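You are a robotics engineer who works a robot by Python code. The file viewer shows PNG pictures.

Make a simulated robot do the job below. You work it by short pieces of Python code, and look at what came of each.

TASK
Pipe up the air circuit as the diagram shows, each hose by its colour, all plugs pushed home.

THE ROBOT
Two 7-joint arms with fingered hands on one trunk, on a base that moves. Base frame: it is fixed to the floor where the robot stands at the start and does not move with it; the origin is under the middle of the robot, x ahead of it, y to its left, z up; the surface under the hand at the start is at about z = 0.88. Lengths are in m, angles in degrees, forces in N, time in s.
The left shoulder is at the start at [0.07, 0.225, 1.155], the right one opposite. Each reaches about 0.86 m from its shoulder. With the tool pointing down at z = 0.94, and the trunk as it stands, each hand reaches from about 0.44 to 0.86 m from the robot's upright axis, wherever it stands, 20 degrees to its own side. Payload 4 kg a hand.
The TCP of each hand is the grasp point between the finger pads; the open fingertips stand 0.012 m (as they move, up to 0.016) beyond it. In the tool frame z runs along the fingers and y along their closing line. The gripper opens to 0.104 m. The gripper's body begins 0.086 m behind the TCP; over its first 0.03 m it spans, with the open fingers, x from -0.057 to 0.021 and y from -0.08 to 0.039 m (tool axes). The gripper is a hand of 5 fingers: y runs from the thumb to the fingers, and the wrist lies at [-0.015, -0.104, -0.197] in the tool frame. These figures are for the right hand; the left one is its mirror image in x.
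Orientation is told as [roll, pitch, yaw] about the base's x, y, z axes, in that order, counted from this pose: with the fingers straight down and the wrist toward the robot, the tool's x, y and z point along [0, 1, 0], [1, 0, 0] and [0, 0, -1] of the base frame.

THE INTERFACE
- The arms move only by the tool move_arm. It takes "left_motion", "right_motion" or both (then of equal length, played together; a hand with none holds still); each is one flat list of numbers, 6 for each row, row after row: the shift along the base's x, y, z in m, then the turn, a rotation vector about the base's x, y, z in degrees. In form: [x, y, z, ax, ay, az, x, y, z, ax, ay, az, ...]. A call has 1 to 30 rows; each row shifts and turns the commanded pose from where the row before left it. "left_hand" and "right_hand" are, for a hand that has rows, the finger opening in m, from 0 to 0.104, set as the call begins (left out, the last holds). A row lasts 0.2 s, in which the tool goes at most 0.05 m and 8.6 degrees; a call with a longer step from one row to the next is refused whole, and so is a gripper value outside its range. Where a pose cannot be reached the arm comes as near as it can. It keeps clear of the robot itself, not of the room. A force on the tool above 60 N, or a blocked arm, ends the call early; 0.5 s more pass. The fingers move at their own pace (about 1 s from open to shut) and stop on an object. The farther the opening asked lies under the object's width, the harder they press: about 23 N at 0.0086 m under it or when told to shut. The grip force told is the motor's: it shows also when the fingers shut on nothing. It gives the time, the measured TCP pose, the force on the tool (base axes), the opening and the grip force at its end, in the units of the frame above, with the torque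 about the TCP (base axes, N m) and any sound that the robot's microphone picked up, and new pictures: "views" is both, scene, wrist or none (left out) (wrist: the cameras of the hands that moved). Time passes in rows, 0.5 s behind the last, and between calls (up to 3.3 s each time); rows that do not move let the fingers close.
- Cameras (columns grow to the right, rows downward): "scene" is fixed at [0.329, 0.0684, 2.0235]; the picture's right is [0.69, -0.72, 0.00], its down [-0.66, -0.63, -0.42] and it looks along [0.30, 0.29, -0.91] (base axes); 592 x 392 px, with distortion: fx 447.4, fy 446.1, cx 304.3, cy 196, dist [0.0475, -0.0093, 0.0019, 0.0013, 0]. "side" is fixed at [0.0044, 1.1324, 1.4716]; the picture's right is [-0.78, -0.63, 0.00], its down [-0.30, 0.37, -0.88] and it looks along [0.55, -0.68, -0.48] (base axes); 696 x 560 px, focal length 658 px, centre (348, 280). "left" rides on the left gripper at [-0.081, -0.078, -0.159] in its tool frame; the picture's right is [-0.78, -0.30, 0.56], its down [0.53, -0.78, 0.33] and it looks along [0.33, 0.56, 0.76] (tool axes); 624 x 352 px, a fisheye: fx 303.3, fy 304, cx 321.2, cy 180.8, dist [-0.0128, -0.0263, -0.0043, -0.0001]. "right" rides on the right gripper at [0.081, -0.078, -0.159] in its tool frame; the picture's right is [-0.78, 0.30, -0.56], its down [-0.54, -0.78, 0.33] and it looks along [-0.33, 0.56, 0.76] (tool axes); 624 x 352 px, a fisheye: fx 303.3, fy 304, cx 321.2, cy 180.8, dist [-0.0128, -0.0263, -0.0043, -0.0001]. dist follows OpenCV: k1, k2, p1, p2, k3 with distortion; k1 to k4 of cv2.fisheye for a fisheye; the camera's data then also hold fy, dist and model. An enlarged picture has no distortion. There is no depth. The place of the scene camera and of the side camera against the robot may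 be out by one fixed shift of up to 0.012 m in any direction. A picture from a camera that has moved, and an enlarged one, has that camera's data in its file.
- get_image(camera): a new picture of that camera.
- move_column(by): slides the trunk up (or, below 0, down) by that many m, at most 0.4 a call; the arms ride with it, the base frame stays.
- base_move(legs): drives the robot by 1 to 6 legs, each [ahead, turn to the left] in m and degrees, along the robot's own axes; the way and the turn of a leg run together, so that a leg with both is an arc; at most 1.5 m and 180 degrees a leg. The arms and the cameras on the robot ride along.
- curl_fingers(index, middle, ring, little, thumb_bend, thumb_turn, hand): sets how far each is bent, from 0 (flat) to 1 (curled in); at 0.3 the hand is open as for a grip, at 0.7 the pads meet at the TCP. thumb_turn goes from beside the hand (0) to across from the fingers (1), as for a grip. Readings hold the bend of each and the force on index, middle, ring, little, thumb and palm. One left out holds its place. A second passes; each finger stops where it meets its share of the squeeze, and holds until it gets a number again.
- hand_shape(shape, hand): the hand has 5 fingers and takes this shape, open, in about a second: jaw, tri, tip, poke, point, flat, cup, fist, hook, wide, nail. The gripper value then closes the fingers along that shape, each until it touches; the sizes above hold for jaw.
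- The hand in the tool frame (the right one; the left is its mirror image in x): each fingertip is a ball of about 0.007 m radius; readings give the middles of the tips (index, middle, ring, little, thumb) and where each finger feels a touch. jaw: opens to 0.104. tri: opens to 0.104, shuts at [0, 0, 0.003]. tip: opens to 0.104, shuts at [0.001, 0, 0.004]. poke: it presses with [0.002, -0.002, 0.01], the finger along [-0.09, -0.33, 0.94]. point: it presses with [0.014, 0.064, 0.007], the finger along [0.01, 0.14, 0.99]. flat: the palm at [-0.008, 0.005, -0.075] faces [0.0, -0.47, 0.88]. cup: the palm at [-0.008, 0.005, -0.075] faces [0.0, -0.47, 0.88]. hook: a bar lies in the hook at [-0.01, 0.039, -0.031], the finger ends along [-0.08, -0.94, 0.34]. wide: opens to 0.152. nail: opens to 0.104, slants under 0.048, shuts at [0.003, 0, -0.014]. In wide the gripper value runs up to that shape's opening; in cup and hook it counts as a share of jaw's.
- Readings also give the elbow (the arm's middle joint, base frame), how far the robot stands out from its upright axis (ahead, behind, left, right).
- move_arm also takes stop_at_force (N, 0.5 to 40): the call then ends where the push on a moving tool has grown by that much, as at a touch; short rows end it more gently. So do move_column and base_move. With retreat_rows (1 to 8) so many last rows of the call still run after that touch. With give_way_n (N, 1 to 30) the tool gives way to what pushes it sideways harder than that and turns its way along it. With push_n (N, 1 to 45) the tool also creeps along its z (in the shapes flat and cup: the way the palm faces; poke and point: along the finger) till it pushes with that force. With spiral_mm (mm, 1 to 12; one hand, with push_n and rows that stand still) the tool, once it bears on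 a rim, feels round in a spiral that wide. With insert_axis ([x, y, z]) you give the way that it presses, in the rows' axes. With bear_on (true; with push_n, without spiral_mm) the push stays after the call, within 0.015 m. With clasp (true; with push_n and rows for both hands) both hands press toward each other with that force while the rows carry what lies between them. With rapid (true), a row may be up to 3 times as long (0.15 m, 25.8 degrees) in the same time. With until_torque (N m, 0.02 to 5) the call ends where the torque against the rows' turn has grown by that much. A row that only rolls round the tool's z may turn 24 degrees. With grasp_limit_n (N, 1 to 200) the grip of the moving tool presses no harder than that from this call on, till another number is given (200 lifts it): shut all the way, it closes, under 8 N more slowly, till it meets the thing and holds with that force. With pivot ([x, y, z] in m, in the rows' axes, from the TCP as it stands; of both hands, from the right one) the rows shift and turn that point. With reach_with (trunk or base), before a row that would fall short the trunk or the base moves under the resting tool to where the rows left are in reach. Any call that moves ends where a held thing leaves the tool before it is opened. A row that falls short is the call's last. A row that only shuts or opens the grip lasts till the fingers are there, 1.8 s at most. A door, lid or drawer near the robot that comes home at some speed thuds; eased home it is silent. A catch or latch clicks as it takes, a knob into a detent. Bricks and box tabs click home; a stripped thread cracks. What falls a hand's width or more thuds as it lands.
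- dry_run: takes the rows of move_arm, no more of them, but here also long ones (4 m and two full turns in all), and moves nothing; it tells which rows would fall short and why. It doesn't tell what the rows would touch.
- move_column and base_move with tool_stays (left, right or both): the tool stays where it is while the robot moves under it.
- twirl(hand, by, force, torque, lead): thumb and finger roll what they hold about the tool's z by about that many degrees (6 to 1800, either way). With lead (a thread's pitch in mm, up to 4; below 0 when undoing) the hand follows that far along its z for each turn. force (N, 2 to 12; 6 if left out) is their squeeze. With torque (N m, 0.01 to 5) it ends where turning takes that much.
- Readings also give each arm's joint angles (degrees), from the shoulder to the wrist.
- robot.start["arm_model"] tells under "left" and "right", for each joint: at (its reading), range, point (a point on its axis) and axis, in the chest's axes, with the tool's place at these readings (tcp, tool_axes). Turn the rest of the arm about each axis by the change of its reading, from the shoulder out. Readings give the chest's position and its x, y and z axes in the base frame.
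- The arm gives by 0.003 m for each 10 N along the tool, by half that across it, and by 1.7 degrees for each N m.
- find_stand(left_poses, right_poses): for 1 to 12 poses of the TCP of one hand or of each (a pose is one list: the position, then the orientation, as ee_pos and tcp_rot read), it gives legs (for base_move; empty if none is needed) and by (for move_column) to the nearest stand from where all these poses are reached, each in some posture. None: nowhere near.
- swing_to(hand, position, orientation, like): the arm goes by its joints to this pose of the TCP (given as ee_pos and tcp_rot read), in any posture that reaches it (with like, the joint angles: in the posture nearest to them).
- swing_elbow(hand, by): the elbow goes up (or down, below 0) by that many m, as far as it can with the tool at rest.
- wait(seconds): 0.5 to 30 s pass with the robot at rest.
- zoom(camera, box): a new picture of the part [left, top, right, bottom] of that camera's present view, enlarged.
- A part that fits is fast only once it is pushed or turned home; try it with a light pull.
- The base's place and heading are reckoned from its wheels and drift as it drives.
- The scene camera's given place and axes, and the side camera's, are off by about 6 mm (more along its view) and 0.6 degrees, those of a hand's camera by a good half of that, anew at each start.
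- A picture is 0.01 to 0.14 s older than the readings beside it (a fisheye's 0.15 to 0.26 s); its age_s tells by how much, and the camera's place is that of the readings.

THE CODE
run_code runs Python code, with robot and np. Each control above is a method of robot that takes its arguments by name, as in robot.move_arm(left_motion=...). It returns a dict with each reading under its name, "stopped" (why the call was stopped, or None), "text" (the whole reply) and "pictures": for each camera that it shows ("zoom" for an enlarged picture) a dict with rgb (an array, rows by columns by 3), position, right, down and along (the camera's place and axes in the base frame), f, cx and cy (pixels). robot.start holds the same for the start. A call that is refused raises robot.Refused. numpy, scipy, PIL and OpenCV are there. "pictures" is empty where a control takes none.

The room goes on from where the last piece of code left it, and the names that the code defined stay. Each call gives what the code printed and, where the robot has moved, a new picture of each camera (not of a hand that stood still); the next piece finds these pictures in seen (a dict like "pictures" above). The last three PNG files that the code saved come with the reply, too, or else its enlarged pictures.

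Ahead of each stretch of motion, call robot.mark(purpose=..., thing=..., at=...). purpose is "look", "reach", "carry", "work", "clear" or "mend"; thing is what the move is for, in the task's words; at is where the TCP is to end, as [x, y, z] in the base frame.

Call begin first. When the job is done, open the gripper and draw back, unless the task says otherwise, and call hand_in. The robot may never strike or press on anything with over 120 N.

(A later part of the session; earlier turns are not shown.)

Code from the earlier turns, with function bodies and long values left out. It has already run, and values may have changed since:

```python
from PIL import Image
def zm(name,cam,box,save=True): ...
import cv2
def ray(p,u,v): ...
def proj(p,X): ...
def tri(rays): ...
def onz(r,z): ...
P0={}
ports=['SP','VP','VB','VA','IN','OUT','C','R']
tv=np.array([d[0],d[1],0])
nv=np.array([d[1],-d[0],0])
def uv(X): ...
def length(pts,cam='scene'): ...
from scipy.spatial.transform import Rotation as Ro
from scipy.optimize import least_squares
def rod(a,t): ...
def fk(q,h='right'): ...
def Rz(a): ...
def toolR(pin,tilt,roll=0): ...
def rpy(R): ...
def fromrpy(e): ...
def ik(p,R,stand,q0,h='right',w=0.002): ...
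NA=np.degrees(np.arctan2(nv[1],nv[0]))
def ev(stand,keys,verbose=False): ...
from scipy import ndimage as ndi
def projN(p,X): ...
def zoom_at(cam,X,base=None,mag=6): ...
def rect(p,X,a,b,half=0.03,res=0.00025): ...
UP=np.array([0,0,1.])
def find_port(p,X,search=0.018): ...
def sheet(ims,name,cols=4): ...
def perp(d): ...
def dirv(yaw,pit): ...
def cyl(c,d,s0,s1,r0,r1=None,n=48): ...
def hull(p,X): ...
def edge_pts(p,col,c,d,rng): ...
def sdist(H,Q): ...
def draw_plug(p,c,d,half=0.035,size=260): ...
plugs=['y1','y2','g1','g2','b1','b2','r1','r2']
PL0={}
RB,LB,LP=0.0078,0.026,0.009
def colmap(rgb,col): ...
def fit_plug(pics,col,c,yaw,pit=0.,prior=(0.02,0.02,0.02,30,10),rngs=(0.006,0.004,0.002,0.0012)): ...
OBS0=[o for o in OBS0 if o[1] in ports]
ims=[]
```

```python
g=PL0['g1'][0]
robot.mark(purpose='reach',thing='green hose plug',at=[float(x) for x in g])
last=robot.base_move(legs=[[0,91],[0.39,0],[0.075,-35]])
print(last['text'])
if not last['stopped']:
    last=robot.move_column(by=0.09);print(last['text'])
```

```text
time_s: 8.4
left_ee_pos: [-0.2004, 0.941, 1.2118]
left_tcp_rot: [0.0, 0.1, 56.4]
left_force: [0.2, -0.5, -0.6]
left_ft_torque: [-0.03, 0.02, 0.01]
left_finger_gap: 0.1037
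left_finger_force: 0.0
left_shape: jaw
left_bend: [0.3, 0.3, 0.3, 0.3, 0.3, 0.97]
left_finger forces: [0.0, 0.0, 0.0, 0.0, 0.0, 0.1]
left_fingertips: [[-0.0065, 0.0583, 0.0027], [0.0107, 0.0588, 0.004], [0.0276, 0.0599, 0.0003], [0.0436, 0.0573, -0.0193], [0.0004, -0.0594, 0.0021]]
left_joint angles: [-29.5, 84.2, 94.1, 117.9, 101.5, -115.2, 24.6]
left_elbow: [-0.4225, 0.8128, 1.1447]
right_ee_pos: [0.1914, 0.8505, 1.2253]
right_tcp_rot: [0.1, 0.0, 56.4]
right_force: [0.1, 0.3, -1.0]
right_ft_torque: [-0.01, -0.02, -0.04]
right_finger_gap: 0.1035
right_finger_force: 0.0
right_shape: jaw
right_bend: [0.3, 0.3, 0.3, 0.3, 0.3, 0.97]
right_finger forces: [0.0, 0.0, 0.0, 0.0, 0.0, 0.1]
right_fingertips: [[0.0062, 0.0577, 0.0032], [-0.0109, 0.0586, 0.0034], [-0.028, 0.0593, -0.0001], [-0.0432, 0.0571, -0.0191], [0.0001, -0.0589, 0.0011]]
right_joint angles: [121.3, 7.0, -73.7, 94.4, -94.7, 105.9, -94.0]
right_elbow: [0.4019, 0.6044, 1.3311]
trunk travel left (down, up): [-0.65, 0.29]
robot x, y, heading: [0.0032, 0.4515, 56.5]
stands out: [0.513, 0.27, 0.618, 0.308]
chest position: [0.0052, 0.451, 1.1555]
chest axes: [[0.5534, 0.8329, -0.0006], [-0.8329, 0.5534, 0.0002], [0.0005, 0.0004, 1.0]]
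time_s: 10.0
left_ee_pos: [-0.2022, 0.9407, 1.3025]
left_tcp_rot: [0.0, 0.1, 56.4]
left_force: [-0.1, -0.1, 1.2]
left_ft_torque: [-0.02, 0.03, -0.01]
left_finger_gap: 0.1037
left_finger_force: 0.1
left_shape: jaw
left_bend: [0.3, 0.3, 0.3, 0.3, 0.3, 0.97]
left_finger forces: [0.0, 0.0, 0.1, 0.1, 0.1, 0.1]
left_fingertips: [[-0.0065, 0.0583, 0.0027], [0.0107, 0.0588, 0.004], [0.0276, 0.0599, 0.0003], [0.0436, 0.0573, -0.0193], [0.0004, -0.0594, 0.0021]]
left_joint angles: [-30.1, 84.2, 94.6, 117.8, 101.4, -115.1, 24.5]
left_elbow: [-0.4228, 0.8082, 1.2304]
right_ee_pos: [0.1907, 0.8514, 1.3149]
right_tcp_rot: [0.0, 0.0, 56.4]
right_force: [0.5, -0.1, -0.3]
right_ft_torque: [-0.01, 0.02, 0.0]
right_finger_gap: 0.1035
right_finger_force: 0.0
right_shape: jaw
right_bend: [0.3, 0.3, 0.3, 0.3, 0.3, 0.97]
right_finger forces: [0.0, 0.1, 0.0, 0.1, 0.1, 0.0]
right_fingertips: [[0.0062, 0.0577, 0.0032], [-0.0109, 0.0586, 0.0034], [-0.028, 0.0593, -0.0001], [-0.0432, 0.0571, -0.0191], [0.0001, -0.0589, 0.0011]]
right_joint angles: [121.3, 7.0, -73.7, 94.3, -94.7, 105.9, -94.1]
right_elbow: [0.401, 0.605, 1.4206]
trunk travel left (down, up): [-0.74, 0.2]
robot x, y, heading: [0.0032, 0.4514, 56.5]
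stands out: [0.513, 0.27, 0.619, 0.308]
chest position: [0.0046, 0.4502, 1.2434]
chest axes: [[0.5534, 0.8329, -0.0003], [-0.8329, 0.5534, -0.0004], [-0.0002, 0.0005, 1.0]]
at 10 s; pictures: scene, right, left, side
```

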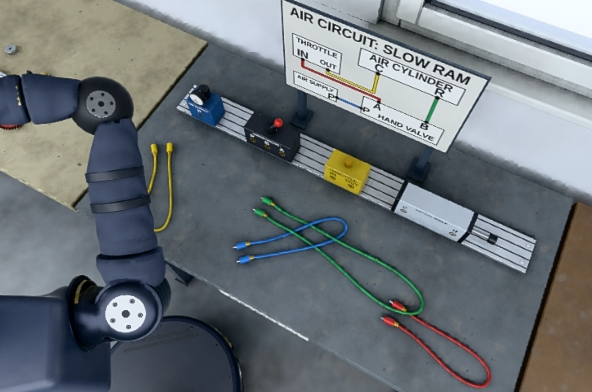

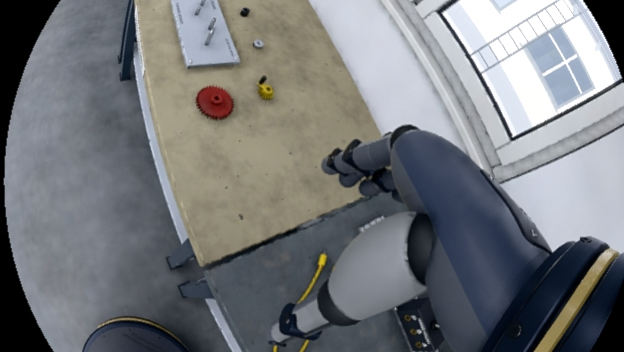

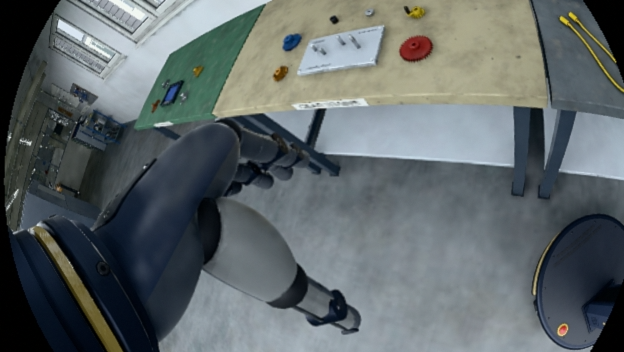

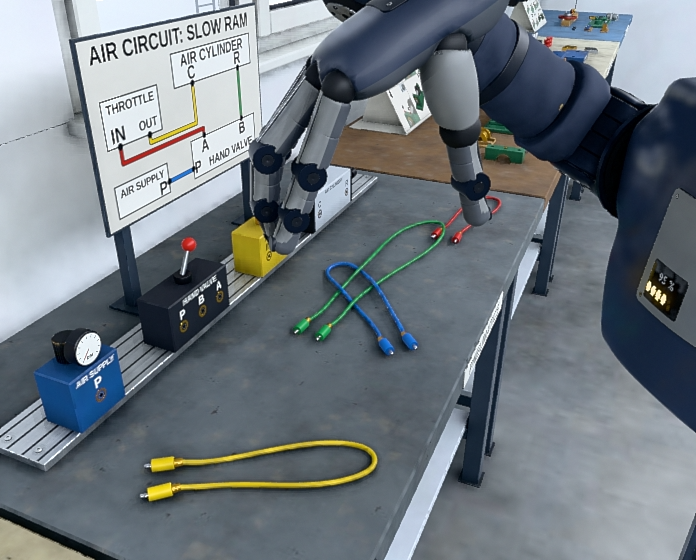

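```python
def show(r,keys=('time_s','right_ee_pos','right_tcp_rot','right_force','right_ft_torque','right_finger_gap','right_finger_force','right_bend','right_finger forces','right_fingertips','right_joint angles','stopped')):
    for l in r['text'].split('\n'):
        if not l.startswith(('left_','trunk travel','stands out','chest axes','right_shape')): print(l)
last=robot.hand_shape(shape='tip',hand='right');show(last)
zm('h1','side',[220,0,540,260]);zm('h2','right',[230,90,500,352])
```

```text
time_s: 10.9
right_ee_pos: [0.1906, 0.8509, 1.3154]
right_tcp_rot: [0.0, 0.0, 56.4]
right_force: [0.4, 0.7, -0.9]
right_ft_torque: [0.02, 0.01, 0.02]
right_finger_gap: 0.1035
right_finger_force: 0.1
right_bend: [0.3, 0.92, 0.93, 0.93, 0.3, 0.97]
right_finger forces: [0.1, 0.1, 0.0, 0.0, 0.0, 0.0]
right_fingertips: [[0.0011, 0.0586, 0.0034], [-0.0085, -0.0045, -0.0458], [-0.0234, -0.0074, -0.0521], [-0.0369, -0.0091, -0.0572], [0.0001, -0.0589, 0.0011]]
right_joint angles: [121.4, 6.9, -73.7, 94.2, -94.7, 105.9, -94.1]
right_elbow: [0.4015, 0.6072, 1.4232]
robot x, y, heading: [0.0032, 0.4514, 56.5]
chest position: [0.0046, 0.4498, 1.2434]
at 11 s; pictures: scene, side, 123_zoom.png, 124_zoom.png
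```

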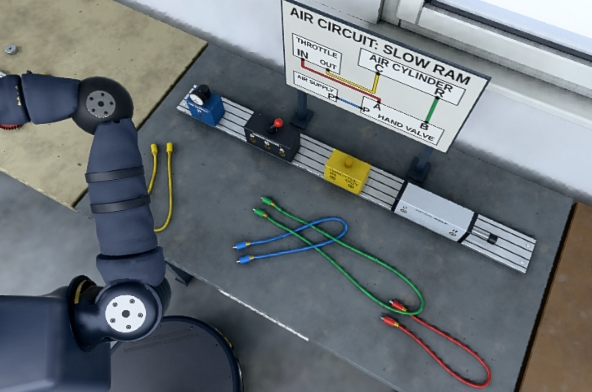

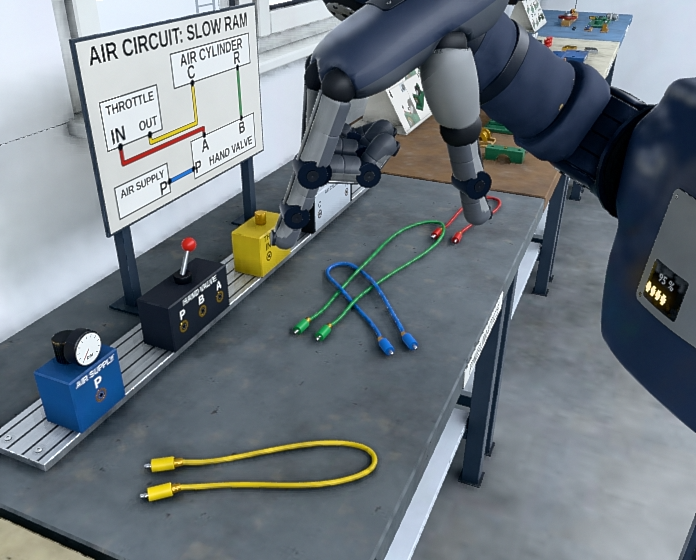

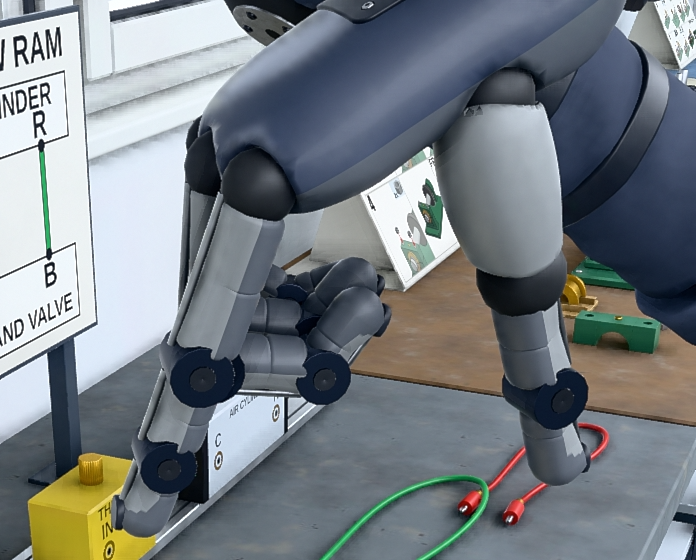

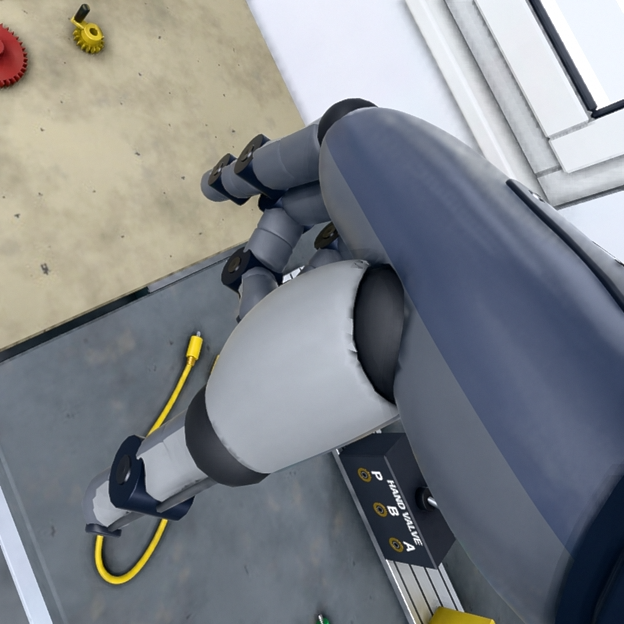

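```python
VIEWS=[]  # dict(cam, epoch, Rtool, obs=[(name,o,d)])
for cam in ['scene','side','right','left']:
    Rt=fromrpy(robot.start[cam+'_tcp_rot']) if cam in('left','right') else None
    VIEWS.append(dict(cam=cam,epoch=0,R=Rt,obs=[(k,o,d) for c,k,o,d,s in OBS0 if c==cam and not(k=='r1')]))
LM={k:P0[k].copy() for k in ports};LM.update({k:PL0[k][0].copy() for k in plugs});YAW={k:PL0[k][1]+1 for k in plugs}
CAL=dict(x=None)
def unpack(x):
    c={};i=0
    for n,l in [('drift',3),('shift',3),('scene',6),('side',6),('right',6),('left',6),('line',3),('pv',8),('pz',1),('pxy',16)]:
        c[n]=x[i:i+l];i+=l
    c['views']=x[i:].reshape(-1,6);return c
def corr(c,cam,epoch,R,o,vn=None):
    # returns corrected origin and the rotation to apply to directions
    if cam in('scene','side'): o=o+c['shift']+c[cam][:3];Q=Ro.from_rotvec(c[cam][3:]).as_matrix()
    else: o=o+R@c[cam][:3];Q=Ro.from_rotvec(R@c[cam][3:]).as_matrix()
    if vn is not None: o=o+vn[:3];Q=Ro.from_rotvec(vn[3:]).as_matrix()@Q
    if epoch==0:
        D=Rz(np.degrees(c['drift'][2]));ctr=np.array([0,0.45,0]);o=D@(o-ctr)+ctr+np.r_[c['drift'][:2],0];Q=D@Q
    return o,Q
def lms(c):
    a,u0,z=c['line'];n=np.array([np.cos(a),np.sin(a),0]);t=np.array([-n[1],n[0],0]);L={k:u0*n+v*t+z*UP for k,v in zip(ports,c['pv'])}
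    for i,k in enumerate(plugs): L[k]=np.r_[c['pxy'][2*i:2*i+2],c['pz'][0]]
    return L,n,t
EXTRA=[]
def ba(verbose=True):
    global LM,nv,tv,NA,CC
    x0=np.r_[np.zeros(30),np.radians(15.1),0.8616,0.937,[uv(P0[k])[1] for k in ports],0.898,np.concatenate([PL0[k][0][:2] for k in plugs]),np.zeros(6*len(VIEWS))]
    if CAL['x'] is not None: x0[:len(CAL['x'])]=CAL['x']
    def f(x,det=False):
        c=unpack(x);L,n,t=lms(c);r=[];D=[]
        for V,vn in zip(VIEWS,c['views']):
            if not V['obs']: continue
            o,Q=corr(c,V['cam'],V['epoch'],V['R'],V['obs'][0][1],vn)
            for k,_,d in V['obs']:
                e=np.cross(L[k]-o,Q@d);s=0.00025 if k in ports else 0.0005;r.append(e/s);D.append((V['cam'],k,round(np.linalg.norm(e)*1000,1)))
        r+=[c['drift']/[0.02,0.02,0.03],c['shift']/0.006]
        for k in('scene','side'): r.append(c[k]/np.r_[[0.005]*3,[0.007]*3])
        for k in('right','left'): r.append(c[k]/np.r_[[0.0025]*3,[0.004]*3])
        r.append((c['views']/np.r_[[0.0006]*3,[0.001]*3]).ravel())
        r.append((c['pxy']-np.concatenate([PL0[k][0][:2] for k in plugs]))/0.1)
        for g in EXTRA: r.append(np.atleast_1d(g(c,L)))
        return D if det else np.concatenate(r)
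    s=least_squares(f,x0,x_scale=0.003,max_nfev=12);CAL['x']=s.x;CC=unpack(s.x);LM,nv,tv=lms(CC);NA=np.degrees(CC['line'][0])
    if verbose:
        sd=unpack(np.sqrt(np.diag(np.linalg.inv(s.jac.T@s.jac))))
        print('cost',round(2*s.cost,1),len(s.fun));print([d for d in f(s.x,True) if d[2]>0.7])
        for k in['drift','shift','scene','side','right','left','line','pz']: print(k,CC[k],'+-',sd[k])
def fix(p,cam,rd=None):
    R=fromrpy((rd or last)[cam+'_tcp_rot']) if cam in('left','right') else None
    o,Q=corr(CC,cam,0 if R is None else 1,R,np.array(p['position']));q=dict(p);q['position']=o
    for k in('right','down','along'): q[k]=Q@p[k]
    q['Q']=Q;q['raw_o']=np.array(p['position']);return q
def zat(cam,X,base=None,mag=6):
    if base is None: base=robot.get_image(camera=cam)['pictures'][cam]
    p=zoom_at(cam,X,fix(base,cam),mag)
    return None if p is None else fix(p,cam)
def add_view(cam,ks,search=0.018,rngs=(0.008,0.006,0.004,0.002,0.0015)):
    base=robot.get_image(camera=cam)['pictures'][cam];V=dict(cam=cam,epoch=1,R=fromrpy(last[cam+'_tcp_rot']),obs=[]);ims=[]
    for k in ks:
        dist=np.linalg.norm(LM[k]-base['position']);p=zat(cam,LM[k],base,mag=min(6,max(2.5,dist/0.07)))
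        if p is None: print(k,'out of view');continue
        if k in ports:
            Y,s,im=find_port(p,LM[k],search);ok=s>0.6
        else:
            Y,y2,p2,s,n=fit_plug([p],k[0],LM[k],YAW[k],prior=(0.01,0.01,0.001,5,2),rngs=rngs);im=draw_plug(p,Y,dirv(y2,p2));ok=n>55
            print('   yaw',round(y2,1),'n',n,end=' ')
        print(cam,k,np.round(uv(Y-LM[k])*1000,1),round(float(s),2),ok);ims.append(im)
        if ok: d=Y-p['position'];V['obs'].append((k,p['raw_o'],p['Q'].T@d/np.linalg.norm(d)))
    VIEWS.append(V);return ims
ba()
ims=add_view('right',['VP','VB','VA','y2'])+add_view('left',['y1','y2'])
sheet(ims,'v.png',6)
```

```text
cost 25.9 223
[]
drift [ 0.0002 -0.001  -0.0013] +- [0.0177 0.018  0.0275]
shift [-0.0013  0.0024  0.0013] +- [0.0037 0.0037 0.0037]
scene [-0.0028  0.0038 -0.0003 -0.0026 -0.0025  0.0016] +- [0.0039 0.0041 0.0039 0.0024 0.0036 0.0026]
side [ 0.0019 -0.0021  0.0012  0.0015  0.0055  0.005 ] +- [0.0037 0.0045 0.0036 0.0013 0.0024 0.0026]
right [-0.0007  0.0046  0.0014 -0.0058 -0.0004 -0.0001] +- [0.002  0.0019 0.0019 0.0026 0.0017 0.0025]
left [ 0.0003 -0.0044 -0.0012  0.0051 -0.0065  0.0036] +- [0.0019 0.0019 0.0019 0.0025 0.0017 0.0026]
line [0.269  0.8637 0.9346] +- [0.0275 0.0212 0.0032]
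pz [0.8965] +- [0.0033]
right VP [ -0.    2.3 -18.9] 0.87 True
right VB [ -0.    1.3 -18.5] 0.86 True
right VA [  0.    0.6 -17.8] 0.87 True
   yaw 52.5 n 21 right y2 [-1.8 -9.9  0. ] 0.32 False
Traceback (most recent call last):
  File "code17", line 72, in <module>
    ims=add_view('right',['VP','VB','VA','y2'])+add_view('left',['y1','y2'])
                                                ~~~~~~~~^^^^^^^^^^^^^^^^^^^^
  File "code17", line 66, in add_view
    Y,y2,p2,s,n=fit_plug([p],k[0],LM[k],YAW[k],prior=(0.01,0.01,0.001,5,2),rngs=rngs);im=draw_plug(p,Y,dirv(y2,p2));ok=n>55
                ~~~~~~~~^^^^^^^^^^^^^^^^^^^^^^^^^^^^^^^^^^^^^^^^^^^^^^^^^^^^^^^^^^^^^
  File "code14", line 22, in fit_plug
    return x[:3]/1000,x[3],x[4],float(np.median(abs(r))),len(r)
                                                    ^
UnboundLocalError: cannot access local variable 'r' where it is not associated with a value
at 11 s; pictures: 129_zoom.png, 130_zoom.png, 132_zoom.png
```

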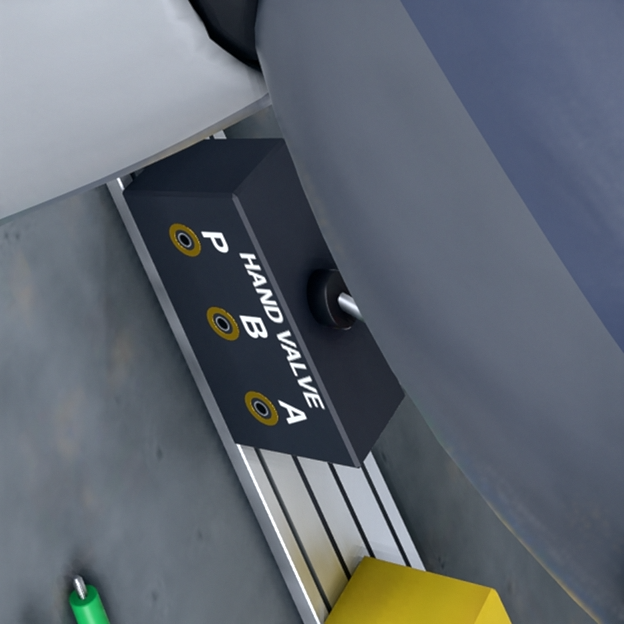

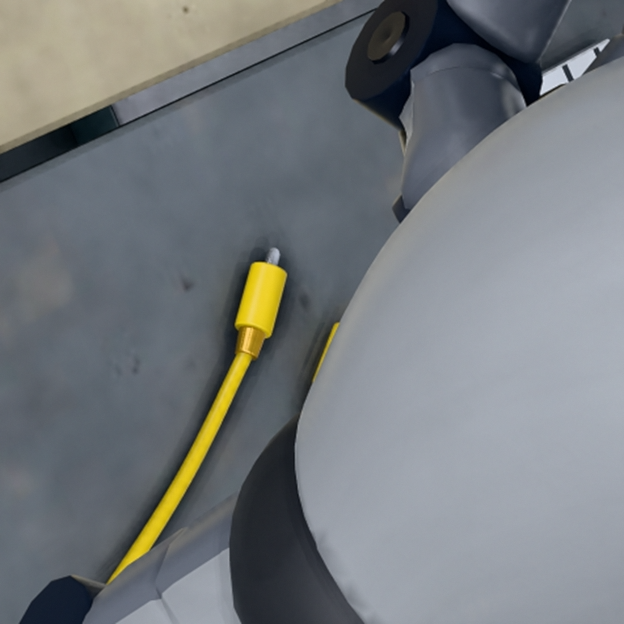

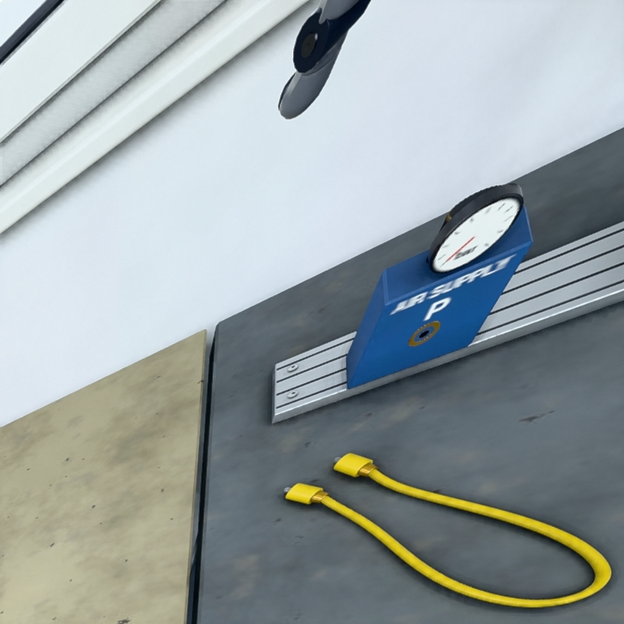

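```python
def fit_plug(pics,col,c,yaw,pit=0.,prior=(0.02,0.02,0.02,30,10),rngs=(0.006,0.004,0.002,0.0012)):
    x0=np.r_[np.array(c)*1000,yaw,pit];x=x0.copy();pr=np.r_[np.array(prior[:3])*1000,prior[3:]];r=np.array([9.])
    for rng in rngs:
        E=[edge_pts(p,col,x[:3]/1000,dirv(*x[3:]),rng) for p in pics]
        if sum(len(e) for e,_ in E)<8: continue
        def f(y):
            X=cyl(y[:3]/1000,dirv(*y[3:]),-LB/2,LB/2,RB)
            return np.concatenate([sdist(hull(p,X),e)/sc*1000 for p,(e,sc) in zip(pics,E) if len(e)])
        for it in range(8):
            r=f(x);J=np.stack([(f(x+0.05*e)-f(x-0.05*e))/0.1 for e in np.eye(5)],1)
            s=rng*250;w=1/(1+(r/s)**2)
            H=J.T@(J*w[:,None])+np.diag(1/pr**2);x=x-np.linalg.solve(H,J.T@(w*r)+(x-x0)/pr**2)
    return x[:3]/1000,x[3],x[4],float(np.median(abs(r))),len(r)
ba()
VIEWS.pop();CAL['x']=CAL['x'][:-6]
ims=add_view('right',['VP','VB','VA','y2'])+add_view('left',['y1','y2','SP'])
sheet(ims,'v.png',7)
ba()
```

```text
cost 28.5 238
[]
drift [-0.0165 -0.0029  0.0122] +- [0.0036 0.0052 0.0053]
shift [-0.0011  0.0022  0.0011] +- [0.0037 0.0037 0.0037]
scene [-0.0023  0.0043  0.0001 -0.0034 -0.0016  0.0016] +- [0.0039 0.004  0.0039 0.0023 0.0035 0.0026]
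side [ 0.0015 -0.0027  0.0007  0.0012  0.0058  0.0052] +- [0.0037 0.0044 0.0035 0.0013 0.0024 0.0026]
right [-0.0008  0.0047  0.0011 -0.0046 -0.0015 -0.0001] +- [0.0019 0.0019 0.0019 0.0024 0.0014 0.0025]
left [ 0.0001 -0.0045 -0.0009  0.0056 -0.007   0.0037] +- [0.0019 0.0019 0.0019 0.0024 0.0017 0.0025]
line [0.2829 0.8524 0.934 ] +- [0.0056 0.005  0.0031]
pz [0.896] +- [0.0032]
right VP [-0.  -0.1 -0.6] 0.88 True
right VB [ 0.  -0.  -0.5] 0.89 True
right VA [-0.   0.2 -0.5] 0.88 True
   yaw 59.3 n 80 right y2 [-0.  -1.1 -0. ] 0.09 True
   yaw 50.9 n 76 left y1 [-1.4 -1.   0.1] 0.28 True
   yaw 59.2 n 76 left y2 [-0.9 -1.3  0.1] 0.36 True
SP out of view
cost 29.7 253
[]
drift [-0.0152 -0.0045  0.0136] +- [0.003  0.004  0.0028]
shift [-0.001   0.002   0.0009] +- [0.0037 0.0037 0.0037]
scene [-0.0023  0.0048  0.0001 -0.0039 -0.0013  0.0017] +- [0.0039 0.004  0.0039 0.0022 0.0035 0.0026]
side [ 0.0016 -0.0034  0.0006  0.001   0.0061  0.0054] +- [0.0037 0.0044 0.0035 0.0013 0.0024 0.0026]
right [-0.0007  0.0046  0.001  -0.0041 -0.0022  0.0001] +- [0.0019 0.0019 0.0019 0.0023 0.0012 0.0025]
left [-0.     -0.0044 -0.0009  0.0059 -0.0076  0.0037] +- [0.0019 0.0019 0.0019 0.0024 0.0015 0.0025]
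line [0.2846 0.8535 0.9339] +- [0.0034 0.0045 0.0031]
pz [0.896] +- [0.0032]
at 11 s; pictures: v.png
```

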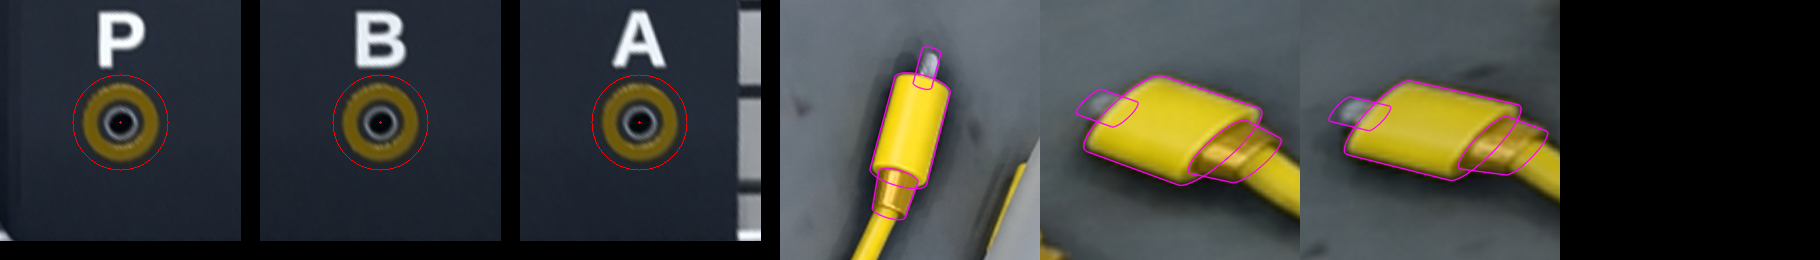

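```python
def pose(r=None):
    r=r or last;return np.array(r['right_ee_pos']),fromrpy(r['right_tcp_rot'])
def tips(r=None):
    r=r or last;p,R=pose(r);T=np.array(r['right_fingertips']);return p+R@T[0],p+R@T[4]
def draw_ball(p,X,rad=0.007,half=0.025,size=400):
    sc=p['f']/((X-p['position'])@p['along']);m=projN(p,X);k=size/(2*half*sc)
    M=np.array([[k,0,size/2-k*m[0]],[0,k,size/2-k*m[1]]]);im=cv2.warpAffine(p['rgb'],M,(size,size),flags=cv2.INTER_CUBIC)
    g=np.random.default_rng(0).normal(size=(2000,3));g/=np.linalg.norm(g,axis=1)[:,None]
    H=hull(p,X+rad*g)*k+M[:,2];cv2.polylines(im,[np.round(H*8).astype(np.int32)],True,(255,0,255),1,cv2.LINE_AA,3);return im
ims=[]
for cam in ['side','right']:
    for X in tips(): ims.append(draw_ball(zat(cam,X,mag=5),X))
sheet(ims,'tips.png',4)
CMD=list(pose())
def path_rows(way,vmax=0.042,wmax=7.5,start=None,ease=True):
    # smooth path through waypoints [(p,R),...]; corners are rounded
    from scipy.spatial.transform import Slerp
    p0,R0_=start or CMD;P=np.array([p0]+[w[0] for w in way]);Rs=Ro.from_matrix(np.array([R0_]+[w[1] for w in way]))
    cost=np.maximum(np.linalg.norm(np.diff(P,axis=0),axis=1)/vmax,np.degrees((Rs[1:]*Rs[:-1].inv()).magnitude())/wmax)+1e-6
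    s=np.r_[0,np.cumsum(cost)];n=int(np.ceil(s[-1]+(1.5 if ease else 0)))
    w=np.ones(n)
    if ease and n>=4: w[0]=0.55;w[-1]=0.35;w[-2]=0.75
    t=np.clip(np.r_[0,np.cumsum(w)]/w.sum()*s[-1],0,s[-1]);Q=np.stack([np.interp(t,s,P[:,i]) for i in range(3)],1);RR=Slerp(s,Rs)(t)
    if len(way)>1 and n>=4: Q[1:-1]=0.2*Q[:-2]+0.6*Q[1:-1]+0.2*Q[2:]
    return np.c_[np.diff(Q,axis=0),np.degrees((RR[1:]*RR[:-1].inv()).as_rotvec())]
def flat(rows): return [float(x) for x in np.asarray(rows).ravel()]
def run(rows,**kw):
    global last,CMD
    rows=np.asarray(rows,float).reshape(-1,6)
    last=robot.move_arm(right_motion=flat(rows),**kw)
    if last['stopped'] or 'push_n' in kw or 'give_way_n' in kw: CMD=list(pose())
    else:
        for r in rows: CMD=[CMD[0]+r[:3],Ro.from_rotvec(np.radians(r[3:])).as_matrix()@CMD[1]]
    return last
TILT=25;TIPC=np.array([0.0005,0,0.0035])
def grasp_pose(c,yaw,back=0.0015,up=0.001,tilt=None):
    R=toolR(yaw,TILT if tilt is None else tilt);return c-back*dirv(yaw,0)+up*UP-R@TIPC,R
for k in plugs: YAW[k]=PL0[k][1]+2.0
gp,gR=grasp_pose(LM['g1'],YAW['g1']);print(gp,rpy(gR))
rows=path_rows([(gp+0.075*UP,gR)]);print(len(rows))
print(robot.dry_run(right_motion=flat(np.r_[rows,[[0,0,-0.075,0,0,0]]]))['text'])
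```

```text
[0.6065 0.4946 0.9   ] [25.     0.    12.752]
17
right hand would fall short: row 8, 9, 10, 11, 12, 13, 14, 15, 16, 17, 18 (row 8: joint 4 at its end (1 is at the shoulder); short by 0.017 m and 1.0 degrees; another posture of the arm reaches the last pose; with reach_with the robot looks for a place from which the rows are in reach)
right fingertips at the last pose, as now bent (base frame): [[0.663, 0.508, 0.897], [0.61, 0.465, 0.937], [0.61, 0.449, 0.936], [0.611, 0.435, 0.935], [0.55, 0.481, 0.897]]
at 11 s; pictures: scene, side, tips.png
```

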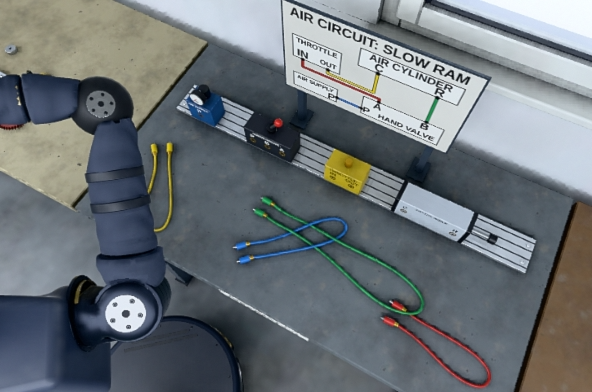

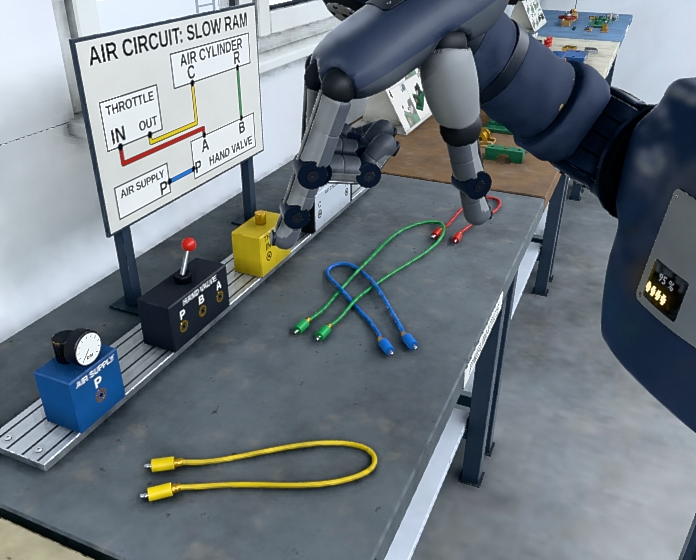

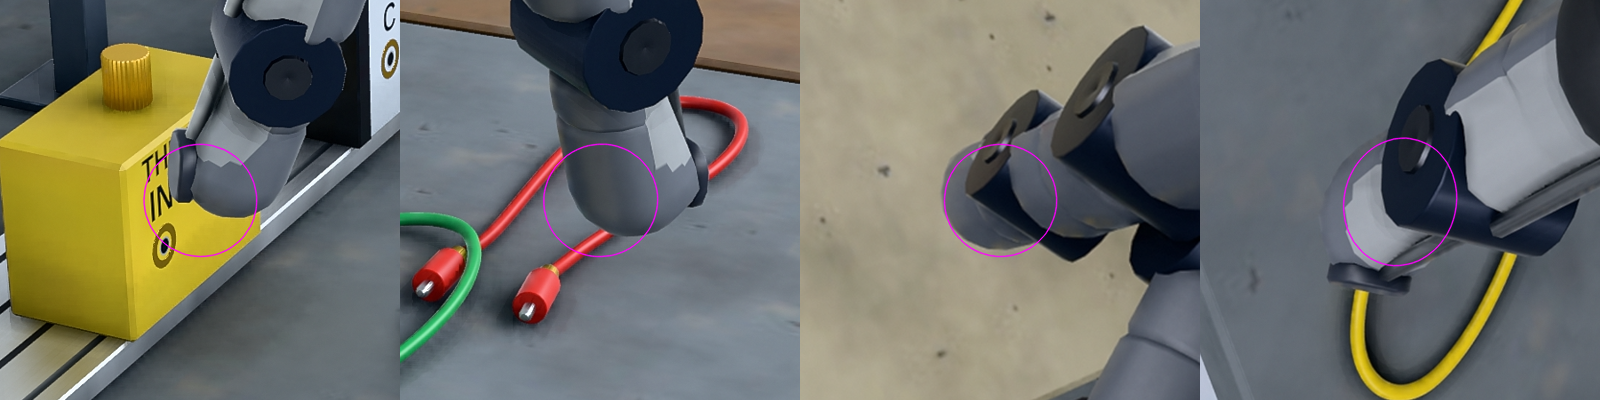

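```python
TIPOBS=[]
def tile_ray(p,X,px,half=0.025,size=400):
    sc=p['f']/((X-p['position'])@p['along']);m=projN(p,X);k=size/(2*half*sc)
    q=m+(np.array(px)-size/2)/k;o,d=ray(p,*q);return p['raw_o'],p['Q'].T@d
def add_tip(cam,X,px,sig=0.0015,p=None,**kw):
    p=p or zat(cam,X,mag=5);o,d=tile_ray(p,X,px,**kw);R=pose()[1] if cam=='right' else None;X=X.copy()
    def g(c,L):
        o2,Q=corr(c,cam,1 if cam=='right' else 0,R,o);return np.cross(X-o2,Q@d)/sig
    EXTRA.append(g)
ti,tt=tips()
add_tip('side',ti,(237,163));add_tip('side',tt,(228,178));add_tip('right',ti,(197,195));add_tip('right',tt,(182,208),0.002)
ba()
gp,gR=grasp_pose(LM['g1'],YAW['g1']);print(gp,rpy(gR))
way=[(np.array([0.44,0.79,1.17]),toolR(125,12)),(np.array([0.57,0.64,1.05]),toolR(110,21)),(gp+0.075*UP,gR)]
rows=path_rows(way);print(len(rows))
print(robot.dry_run(right_motion=flat(np.r_[rows,[[0,0,-0.075,0,0,0]]]))['text'])
```

```text
cost 36.1 265
[]
drift [-0.0138 -0.0038  0.012 ] +- [0.0027 0.0038 0.0026]
shift [-0.0009  0.0028  0.0002] +- [0.0036 0.0036 0.0034]
scene [-0.0019  0.0035  0.0018 -0.0048 -0.0021  0.002 ] +- [0.0039 0.0039 0.0037 0.0022 0.0035 0.0025]
side [ 0.0013 -0.0015 -0.0016  0.001   0.0053  0.0059] +- [0.0037 0.0043 0.0034 0.0013 0.0022 0.0025]
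right [-0.0019  0.0059  0.0027 -0.0047 -0.0024 -0.0002] +- [0.0012 0.0011 0.0013 0.0022 0.0012 0.0024]
left [-0.0003 -0.0035  0.0008  0.0057 -0.0079  0.0032] +- [0.0016 0.0015 0.0015 0.0023 0.0014 0.0024]
line [0.2837 0.8576 0.9302] +- [0.0032 0.0036 0.0026]
pz [0.8921] +- [0.0027]
[0.6106 0.4946 0.896 ] [25.     0.    12.752]
19
every row is in reach
right fingertips at the last pose, as now bent (base frame): [[0.667, 0.508, 0.894], [0.613, 0.466, 0.934], [0.614, 0.449, 0.933], [0.615, 0.435, 0.932], [0.553, 0.481, 0.894]]
at 11 s; pictures: scene, side, 154_zoom.png, 156_zoom.png, 158_zoom.png
```

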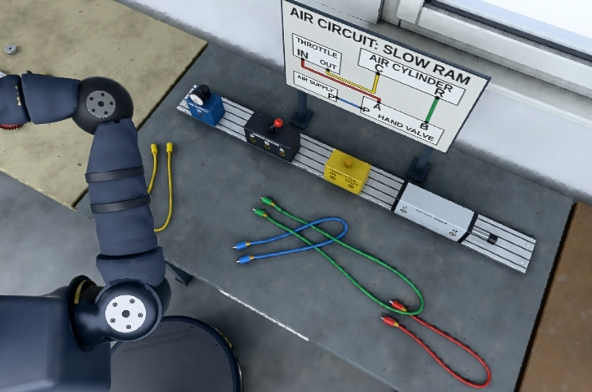

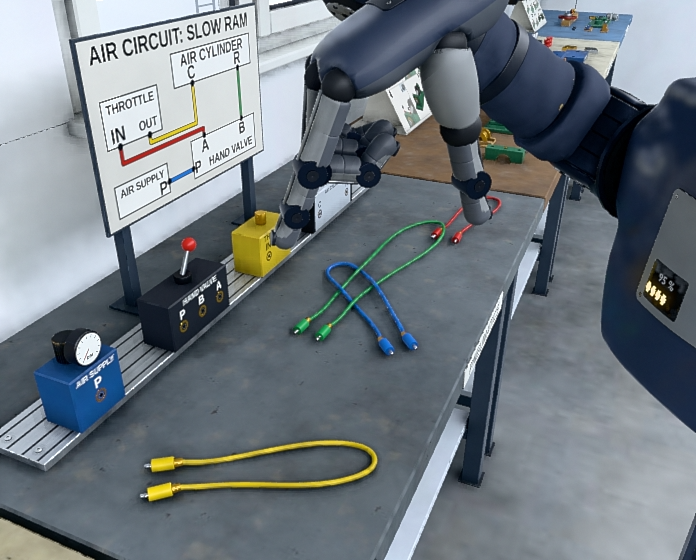

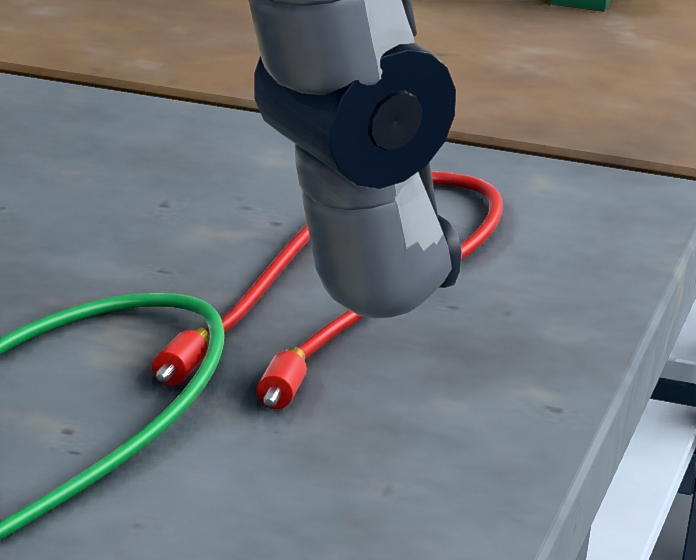

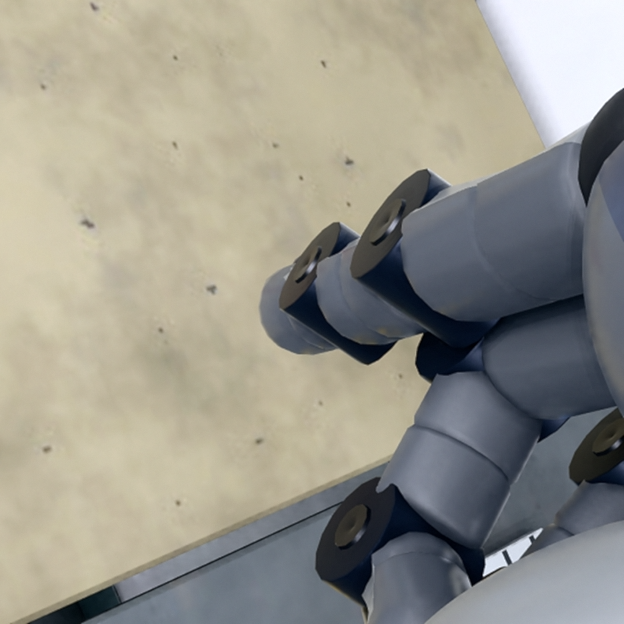

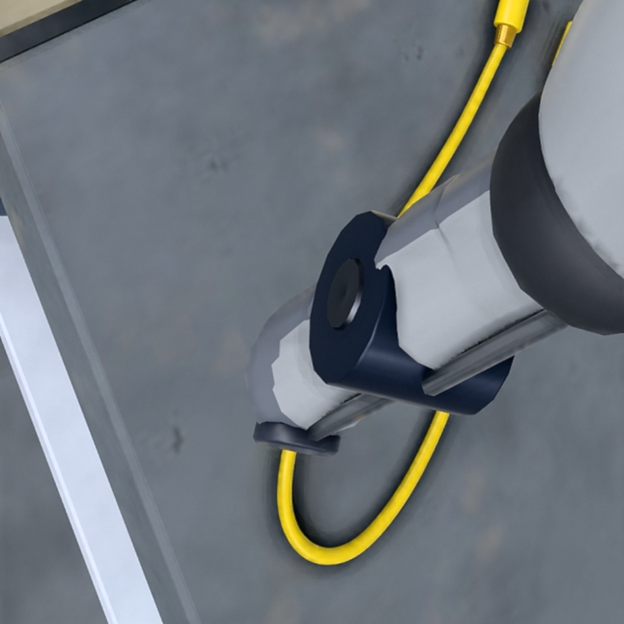

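```python
way[-1]=(gp+0.06*UP,gR)
robot.mark(purpose='reach',thing='green hose plug',at=flat(gp))
run(path_rows(way),right_hand=0.03);show(last);print(CMD[0],rpy(CMD[1]))
```

```text
time_s: 15.2
right_ee_pos: [0.6115, 0.4934, 0.9563]
right_tcp_rot: [25.2, -0.1, 13.0]
right_force: [-0.2, -0.1, -0.4]
right_ft_torque: [0.01, 0.03, 0.01]
right_finger_gap: 0.0274
right_finger_force: 0.0
right_bend: [0.58, 0.93, 0.95, 0.96, 0.59, 1.0]
right_finger forces: [0.0, 0.0, 0.0, 0.0, 0.1, 0.1]
right_fingertips: [[-0.0001, 0.022, 0.0043], [-0.0089, -0.0042, -0.0478], [-0.0245, -0.0076, -0.0567], [-0.0367, -0.0077, -0.0623], [-0.0005, -0.0239, 0.0038]]
right_joint angles: [84.9, 115.8, -109.5, 127.4, -138.2, 34.3, -91.6]
right_elbow: [0.4122, 0.107, 1.2407]
right joints allow a turn about the tool's z of: [360.0, -140.0]
robot x, y, heading: [0.0032, 0.4514, 56.5]
chest position: [0.0047, 0.4501, 1.2364]
[0.6106 0.4946 0.956 ] [25.     0.    12.752]
at 15 s; pictures: scene, right, side
```

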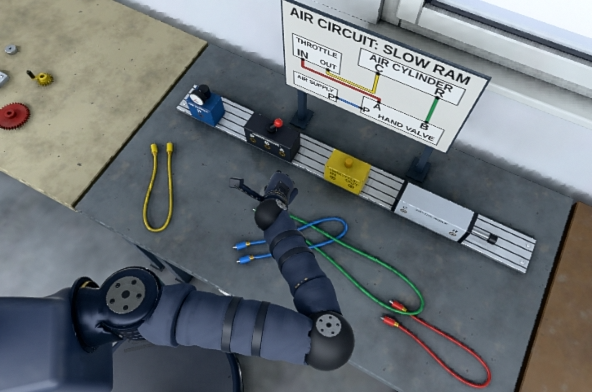

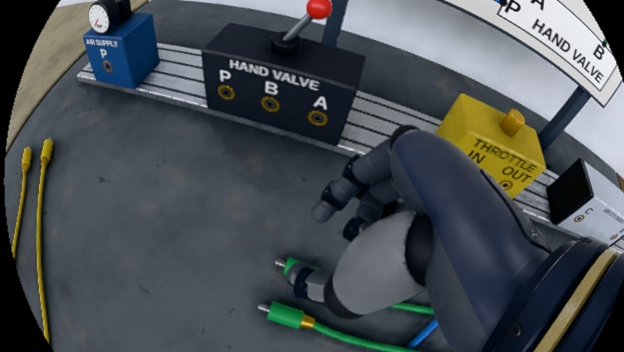

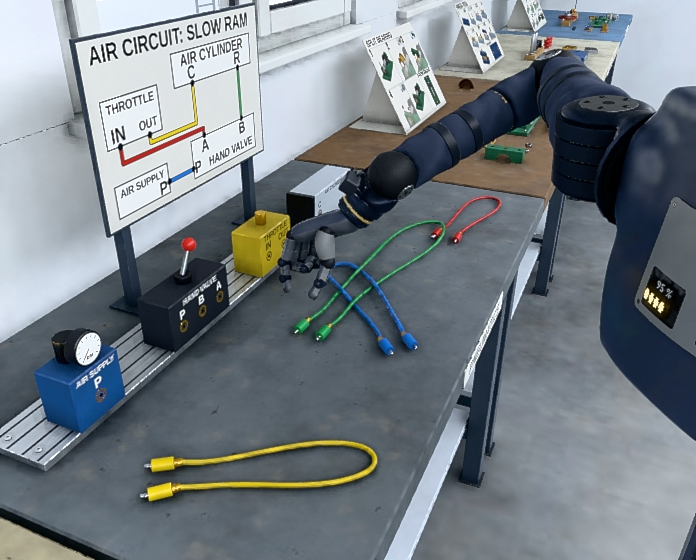

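```python
ims=add_view('right',['SP','VP','VB','VA','OUT','C','y1','y2','g2'],search=0.012)
sheet(ims,'v.png',5)
ba()
ti,tt=tips();ims=[]
for cam in ['side','right']:
    for X in (ti,tt): ims.append(draw_ball(zat(cam,X,mag=5),X))
sheet(ims,'tips.png',4)
```

```text
right SP [ 0.  -4.1 -2.2] 0.88 True
right VP [-0.  -3.8 -2.2] 0.89 True
right VB [ 0.  -3.7 -2.3] 0.9 True
right VA [-0.  -3.7 -2.2] 0.89 True
right OUT [-0.  -3.3 -2.1] 0.55 False
right C [-0.  -2.7 -2.1] 0.94 True
   yaw 52.1 n 76 right y1 [-0.4 -6.1 -0.4] 0.1 True
   yaw 58.8 n 75 right y2 [-0.4 -6.2 -0.2] 0.25 True
   yaw 105.1 n 90 right g2 [ 0.1 -3.6 -0.4] 0.15 True
cost 40.4 295
[]
drift [-0.0134 -0.0085  0.0123] +- [0.0015 0.0018 0.002 ]
shift [-0.0009  0.005   0.0016] +- [0.0035 0.0033 0.0033]
scene [-0.0012  0.0014  0.0036 -0.0051 -0.0009  0.0012] +- [0.0038 0.0035 0.0035 0.0021 0.0033 0.0021]
side [ 0.0006  0.002  -0.0025  0.0007  0.0065  0.0052] +- [0.0035 0.0035 0.0033 0.0013 0.0021 0.0021]
right [-0.0012  0.0061  0.0027 -0.0039 -0.0027  0.0009] +- [0.001  0.0011 0.0012 0.002  0.0008 0.0018]
left [ 0.001  -0.0039  0.001   0.0068 -0.0079  0.0038] +- [0.0015 0.0013 0.0015 0.0022 0.0014 0.002 ]
line [0.2833 0.8591 0.9271] +- [0.0021 0.0016 0.0014]
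pz [0.889] +- [0.0013]
at 15 s; pictures: v.png, tips.png
```

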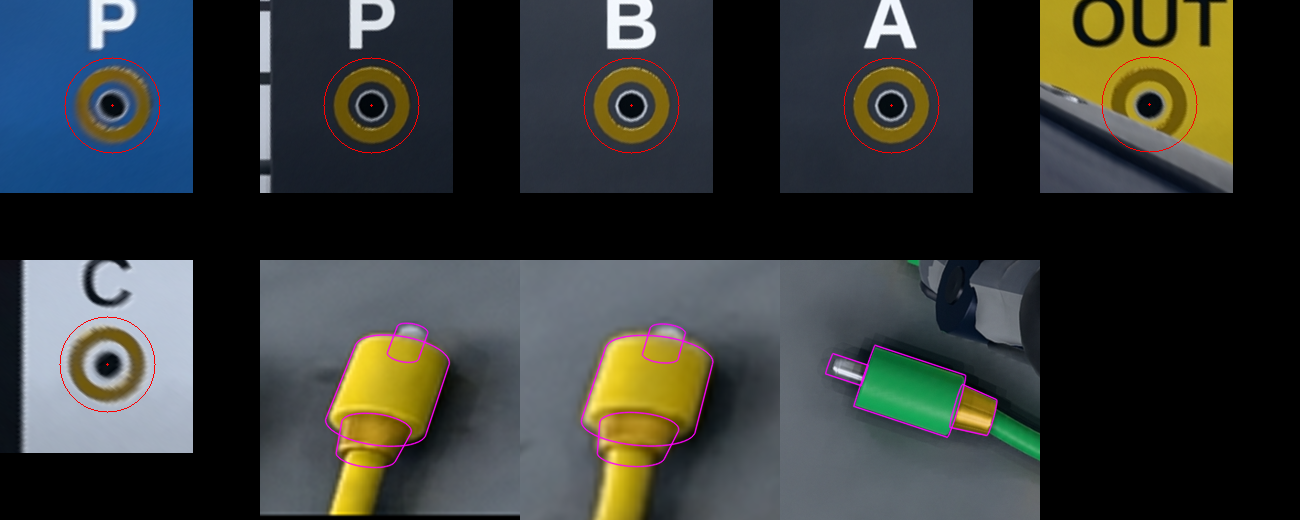

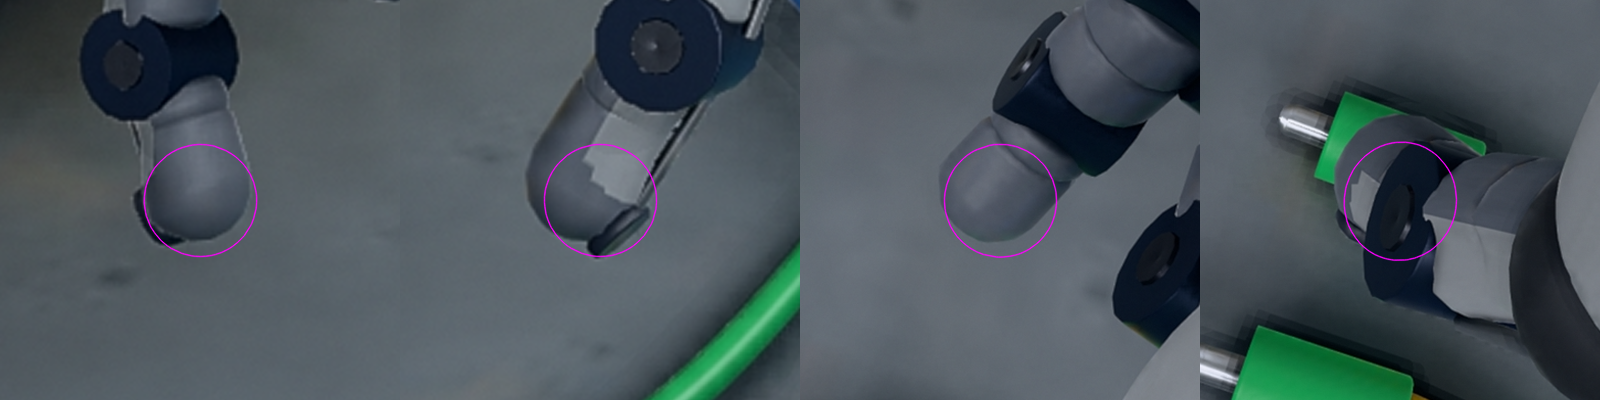

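```python
add_tip('side',ti,(198,187));add_tip('side',tt,(183,185));add_tip('right',ti,(196,187));add_tip('right',tt,(193,176),0.002)
ba()
TIPC=np.array([-0.0003,-0.0005,0.004])
gp,gR=grasp_pose(LM['g1'],YAW['g1']+0.5);print(gp)
robot.mark(purpose='reach',thing='green hose plug',at=flat(gp))
run(path_rows([(gp+0.014*UP,gR)],vmax=0.025),right_hand=0.026)
run(path_rows([(gp,gR)],vmax=0.005,ease=False),stop_at_force=4);show(last)
zat('side',LM['g1'],mag=6);zat('right',LM['g1'],mag=4)
```

```text
cost 45.3 307
[]
drift [-0.0133 -0.0085  0.0122] +- [0.0015 0.0018 0.0019]
shift [-0.0009  0.0048  0.0014] +- [0.0035 0.0033 0.0033]
scene [-0.0015  0.0012  0.0034 -0.0051 -0.0007  0.0009] +- [0.0038 0.0035 0.0034 0.0021 0.0033 0.002 ]
side [ 0.0008  0.0021 -0.0024  0.0009  0.0078  0.0047] +- [0.0035 0.0035 0.0032 0.0012 0.0018 0.0018]
right [-0.0018  0.0056  0.003  -0.0038 -0.0025  0.0012] +- [0.0009 0.0009 0.001  0.002  0.0008 0.0016]
left [ 0.0006 -0.0042  0.0013  0.0073 -0.0078  0.004 ] +- [0.0015 0.0013 0.0015 0.0022 0.0014 0.0019]
line [0.2828 0.8584 0.9266] +- [0.002  0.0014 0.0013]
pz [0.8886] +- [0.0012]
[0.6122 0.4919 0.8934]
time_s: 17.4
right_ee_pos: [0.6118, 0.4915, 0.894]
right_tcp_rot: [25.1, -0.1, 13.1]
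right_force: [0.8, -0.1, -0.3]
right_ft_torque: [0.02, -0.04, 0.0]
right_finger_gap: 0.025
right_finger_force: 0.2
right_bend: [0.59, 0.93, 0.95, 0.96, 0.6, 1.0]
right_finger forces: [0.1, 0.0, 0.0, 0.1, 0.1, 0.1]
right_fingertips: [[0.0004, 0.0196, 0.0036], [-0.0089, -0.0042, -0.0478], [-0.0245, -0.0076, -0.0567], [-0.0367, -0.0077, -0.0623], [0.0001, -0.0211, 0.0027]]
right_joint angles: [92.7, 110.9, -128.7, 121.0, -158.3, 28.7, -76.4]
right_elbow: [0.4319, 0.1251, 1.229]
right joints allow a turn about the tool's z of: [360.0, -80.0]
robot x, y, heading: [0.0032, 0.4514, 56.5]
chest position: [0.0048, 0.4509, 1.2436]
at 17 s; pictures: scene, right, side, 188_zoom.png, 192_zoom.png, 194_zoom.png
```

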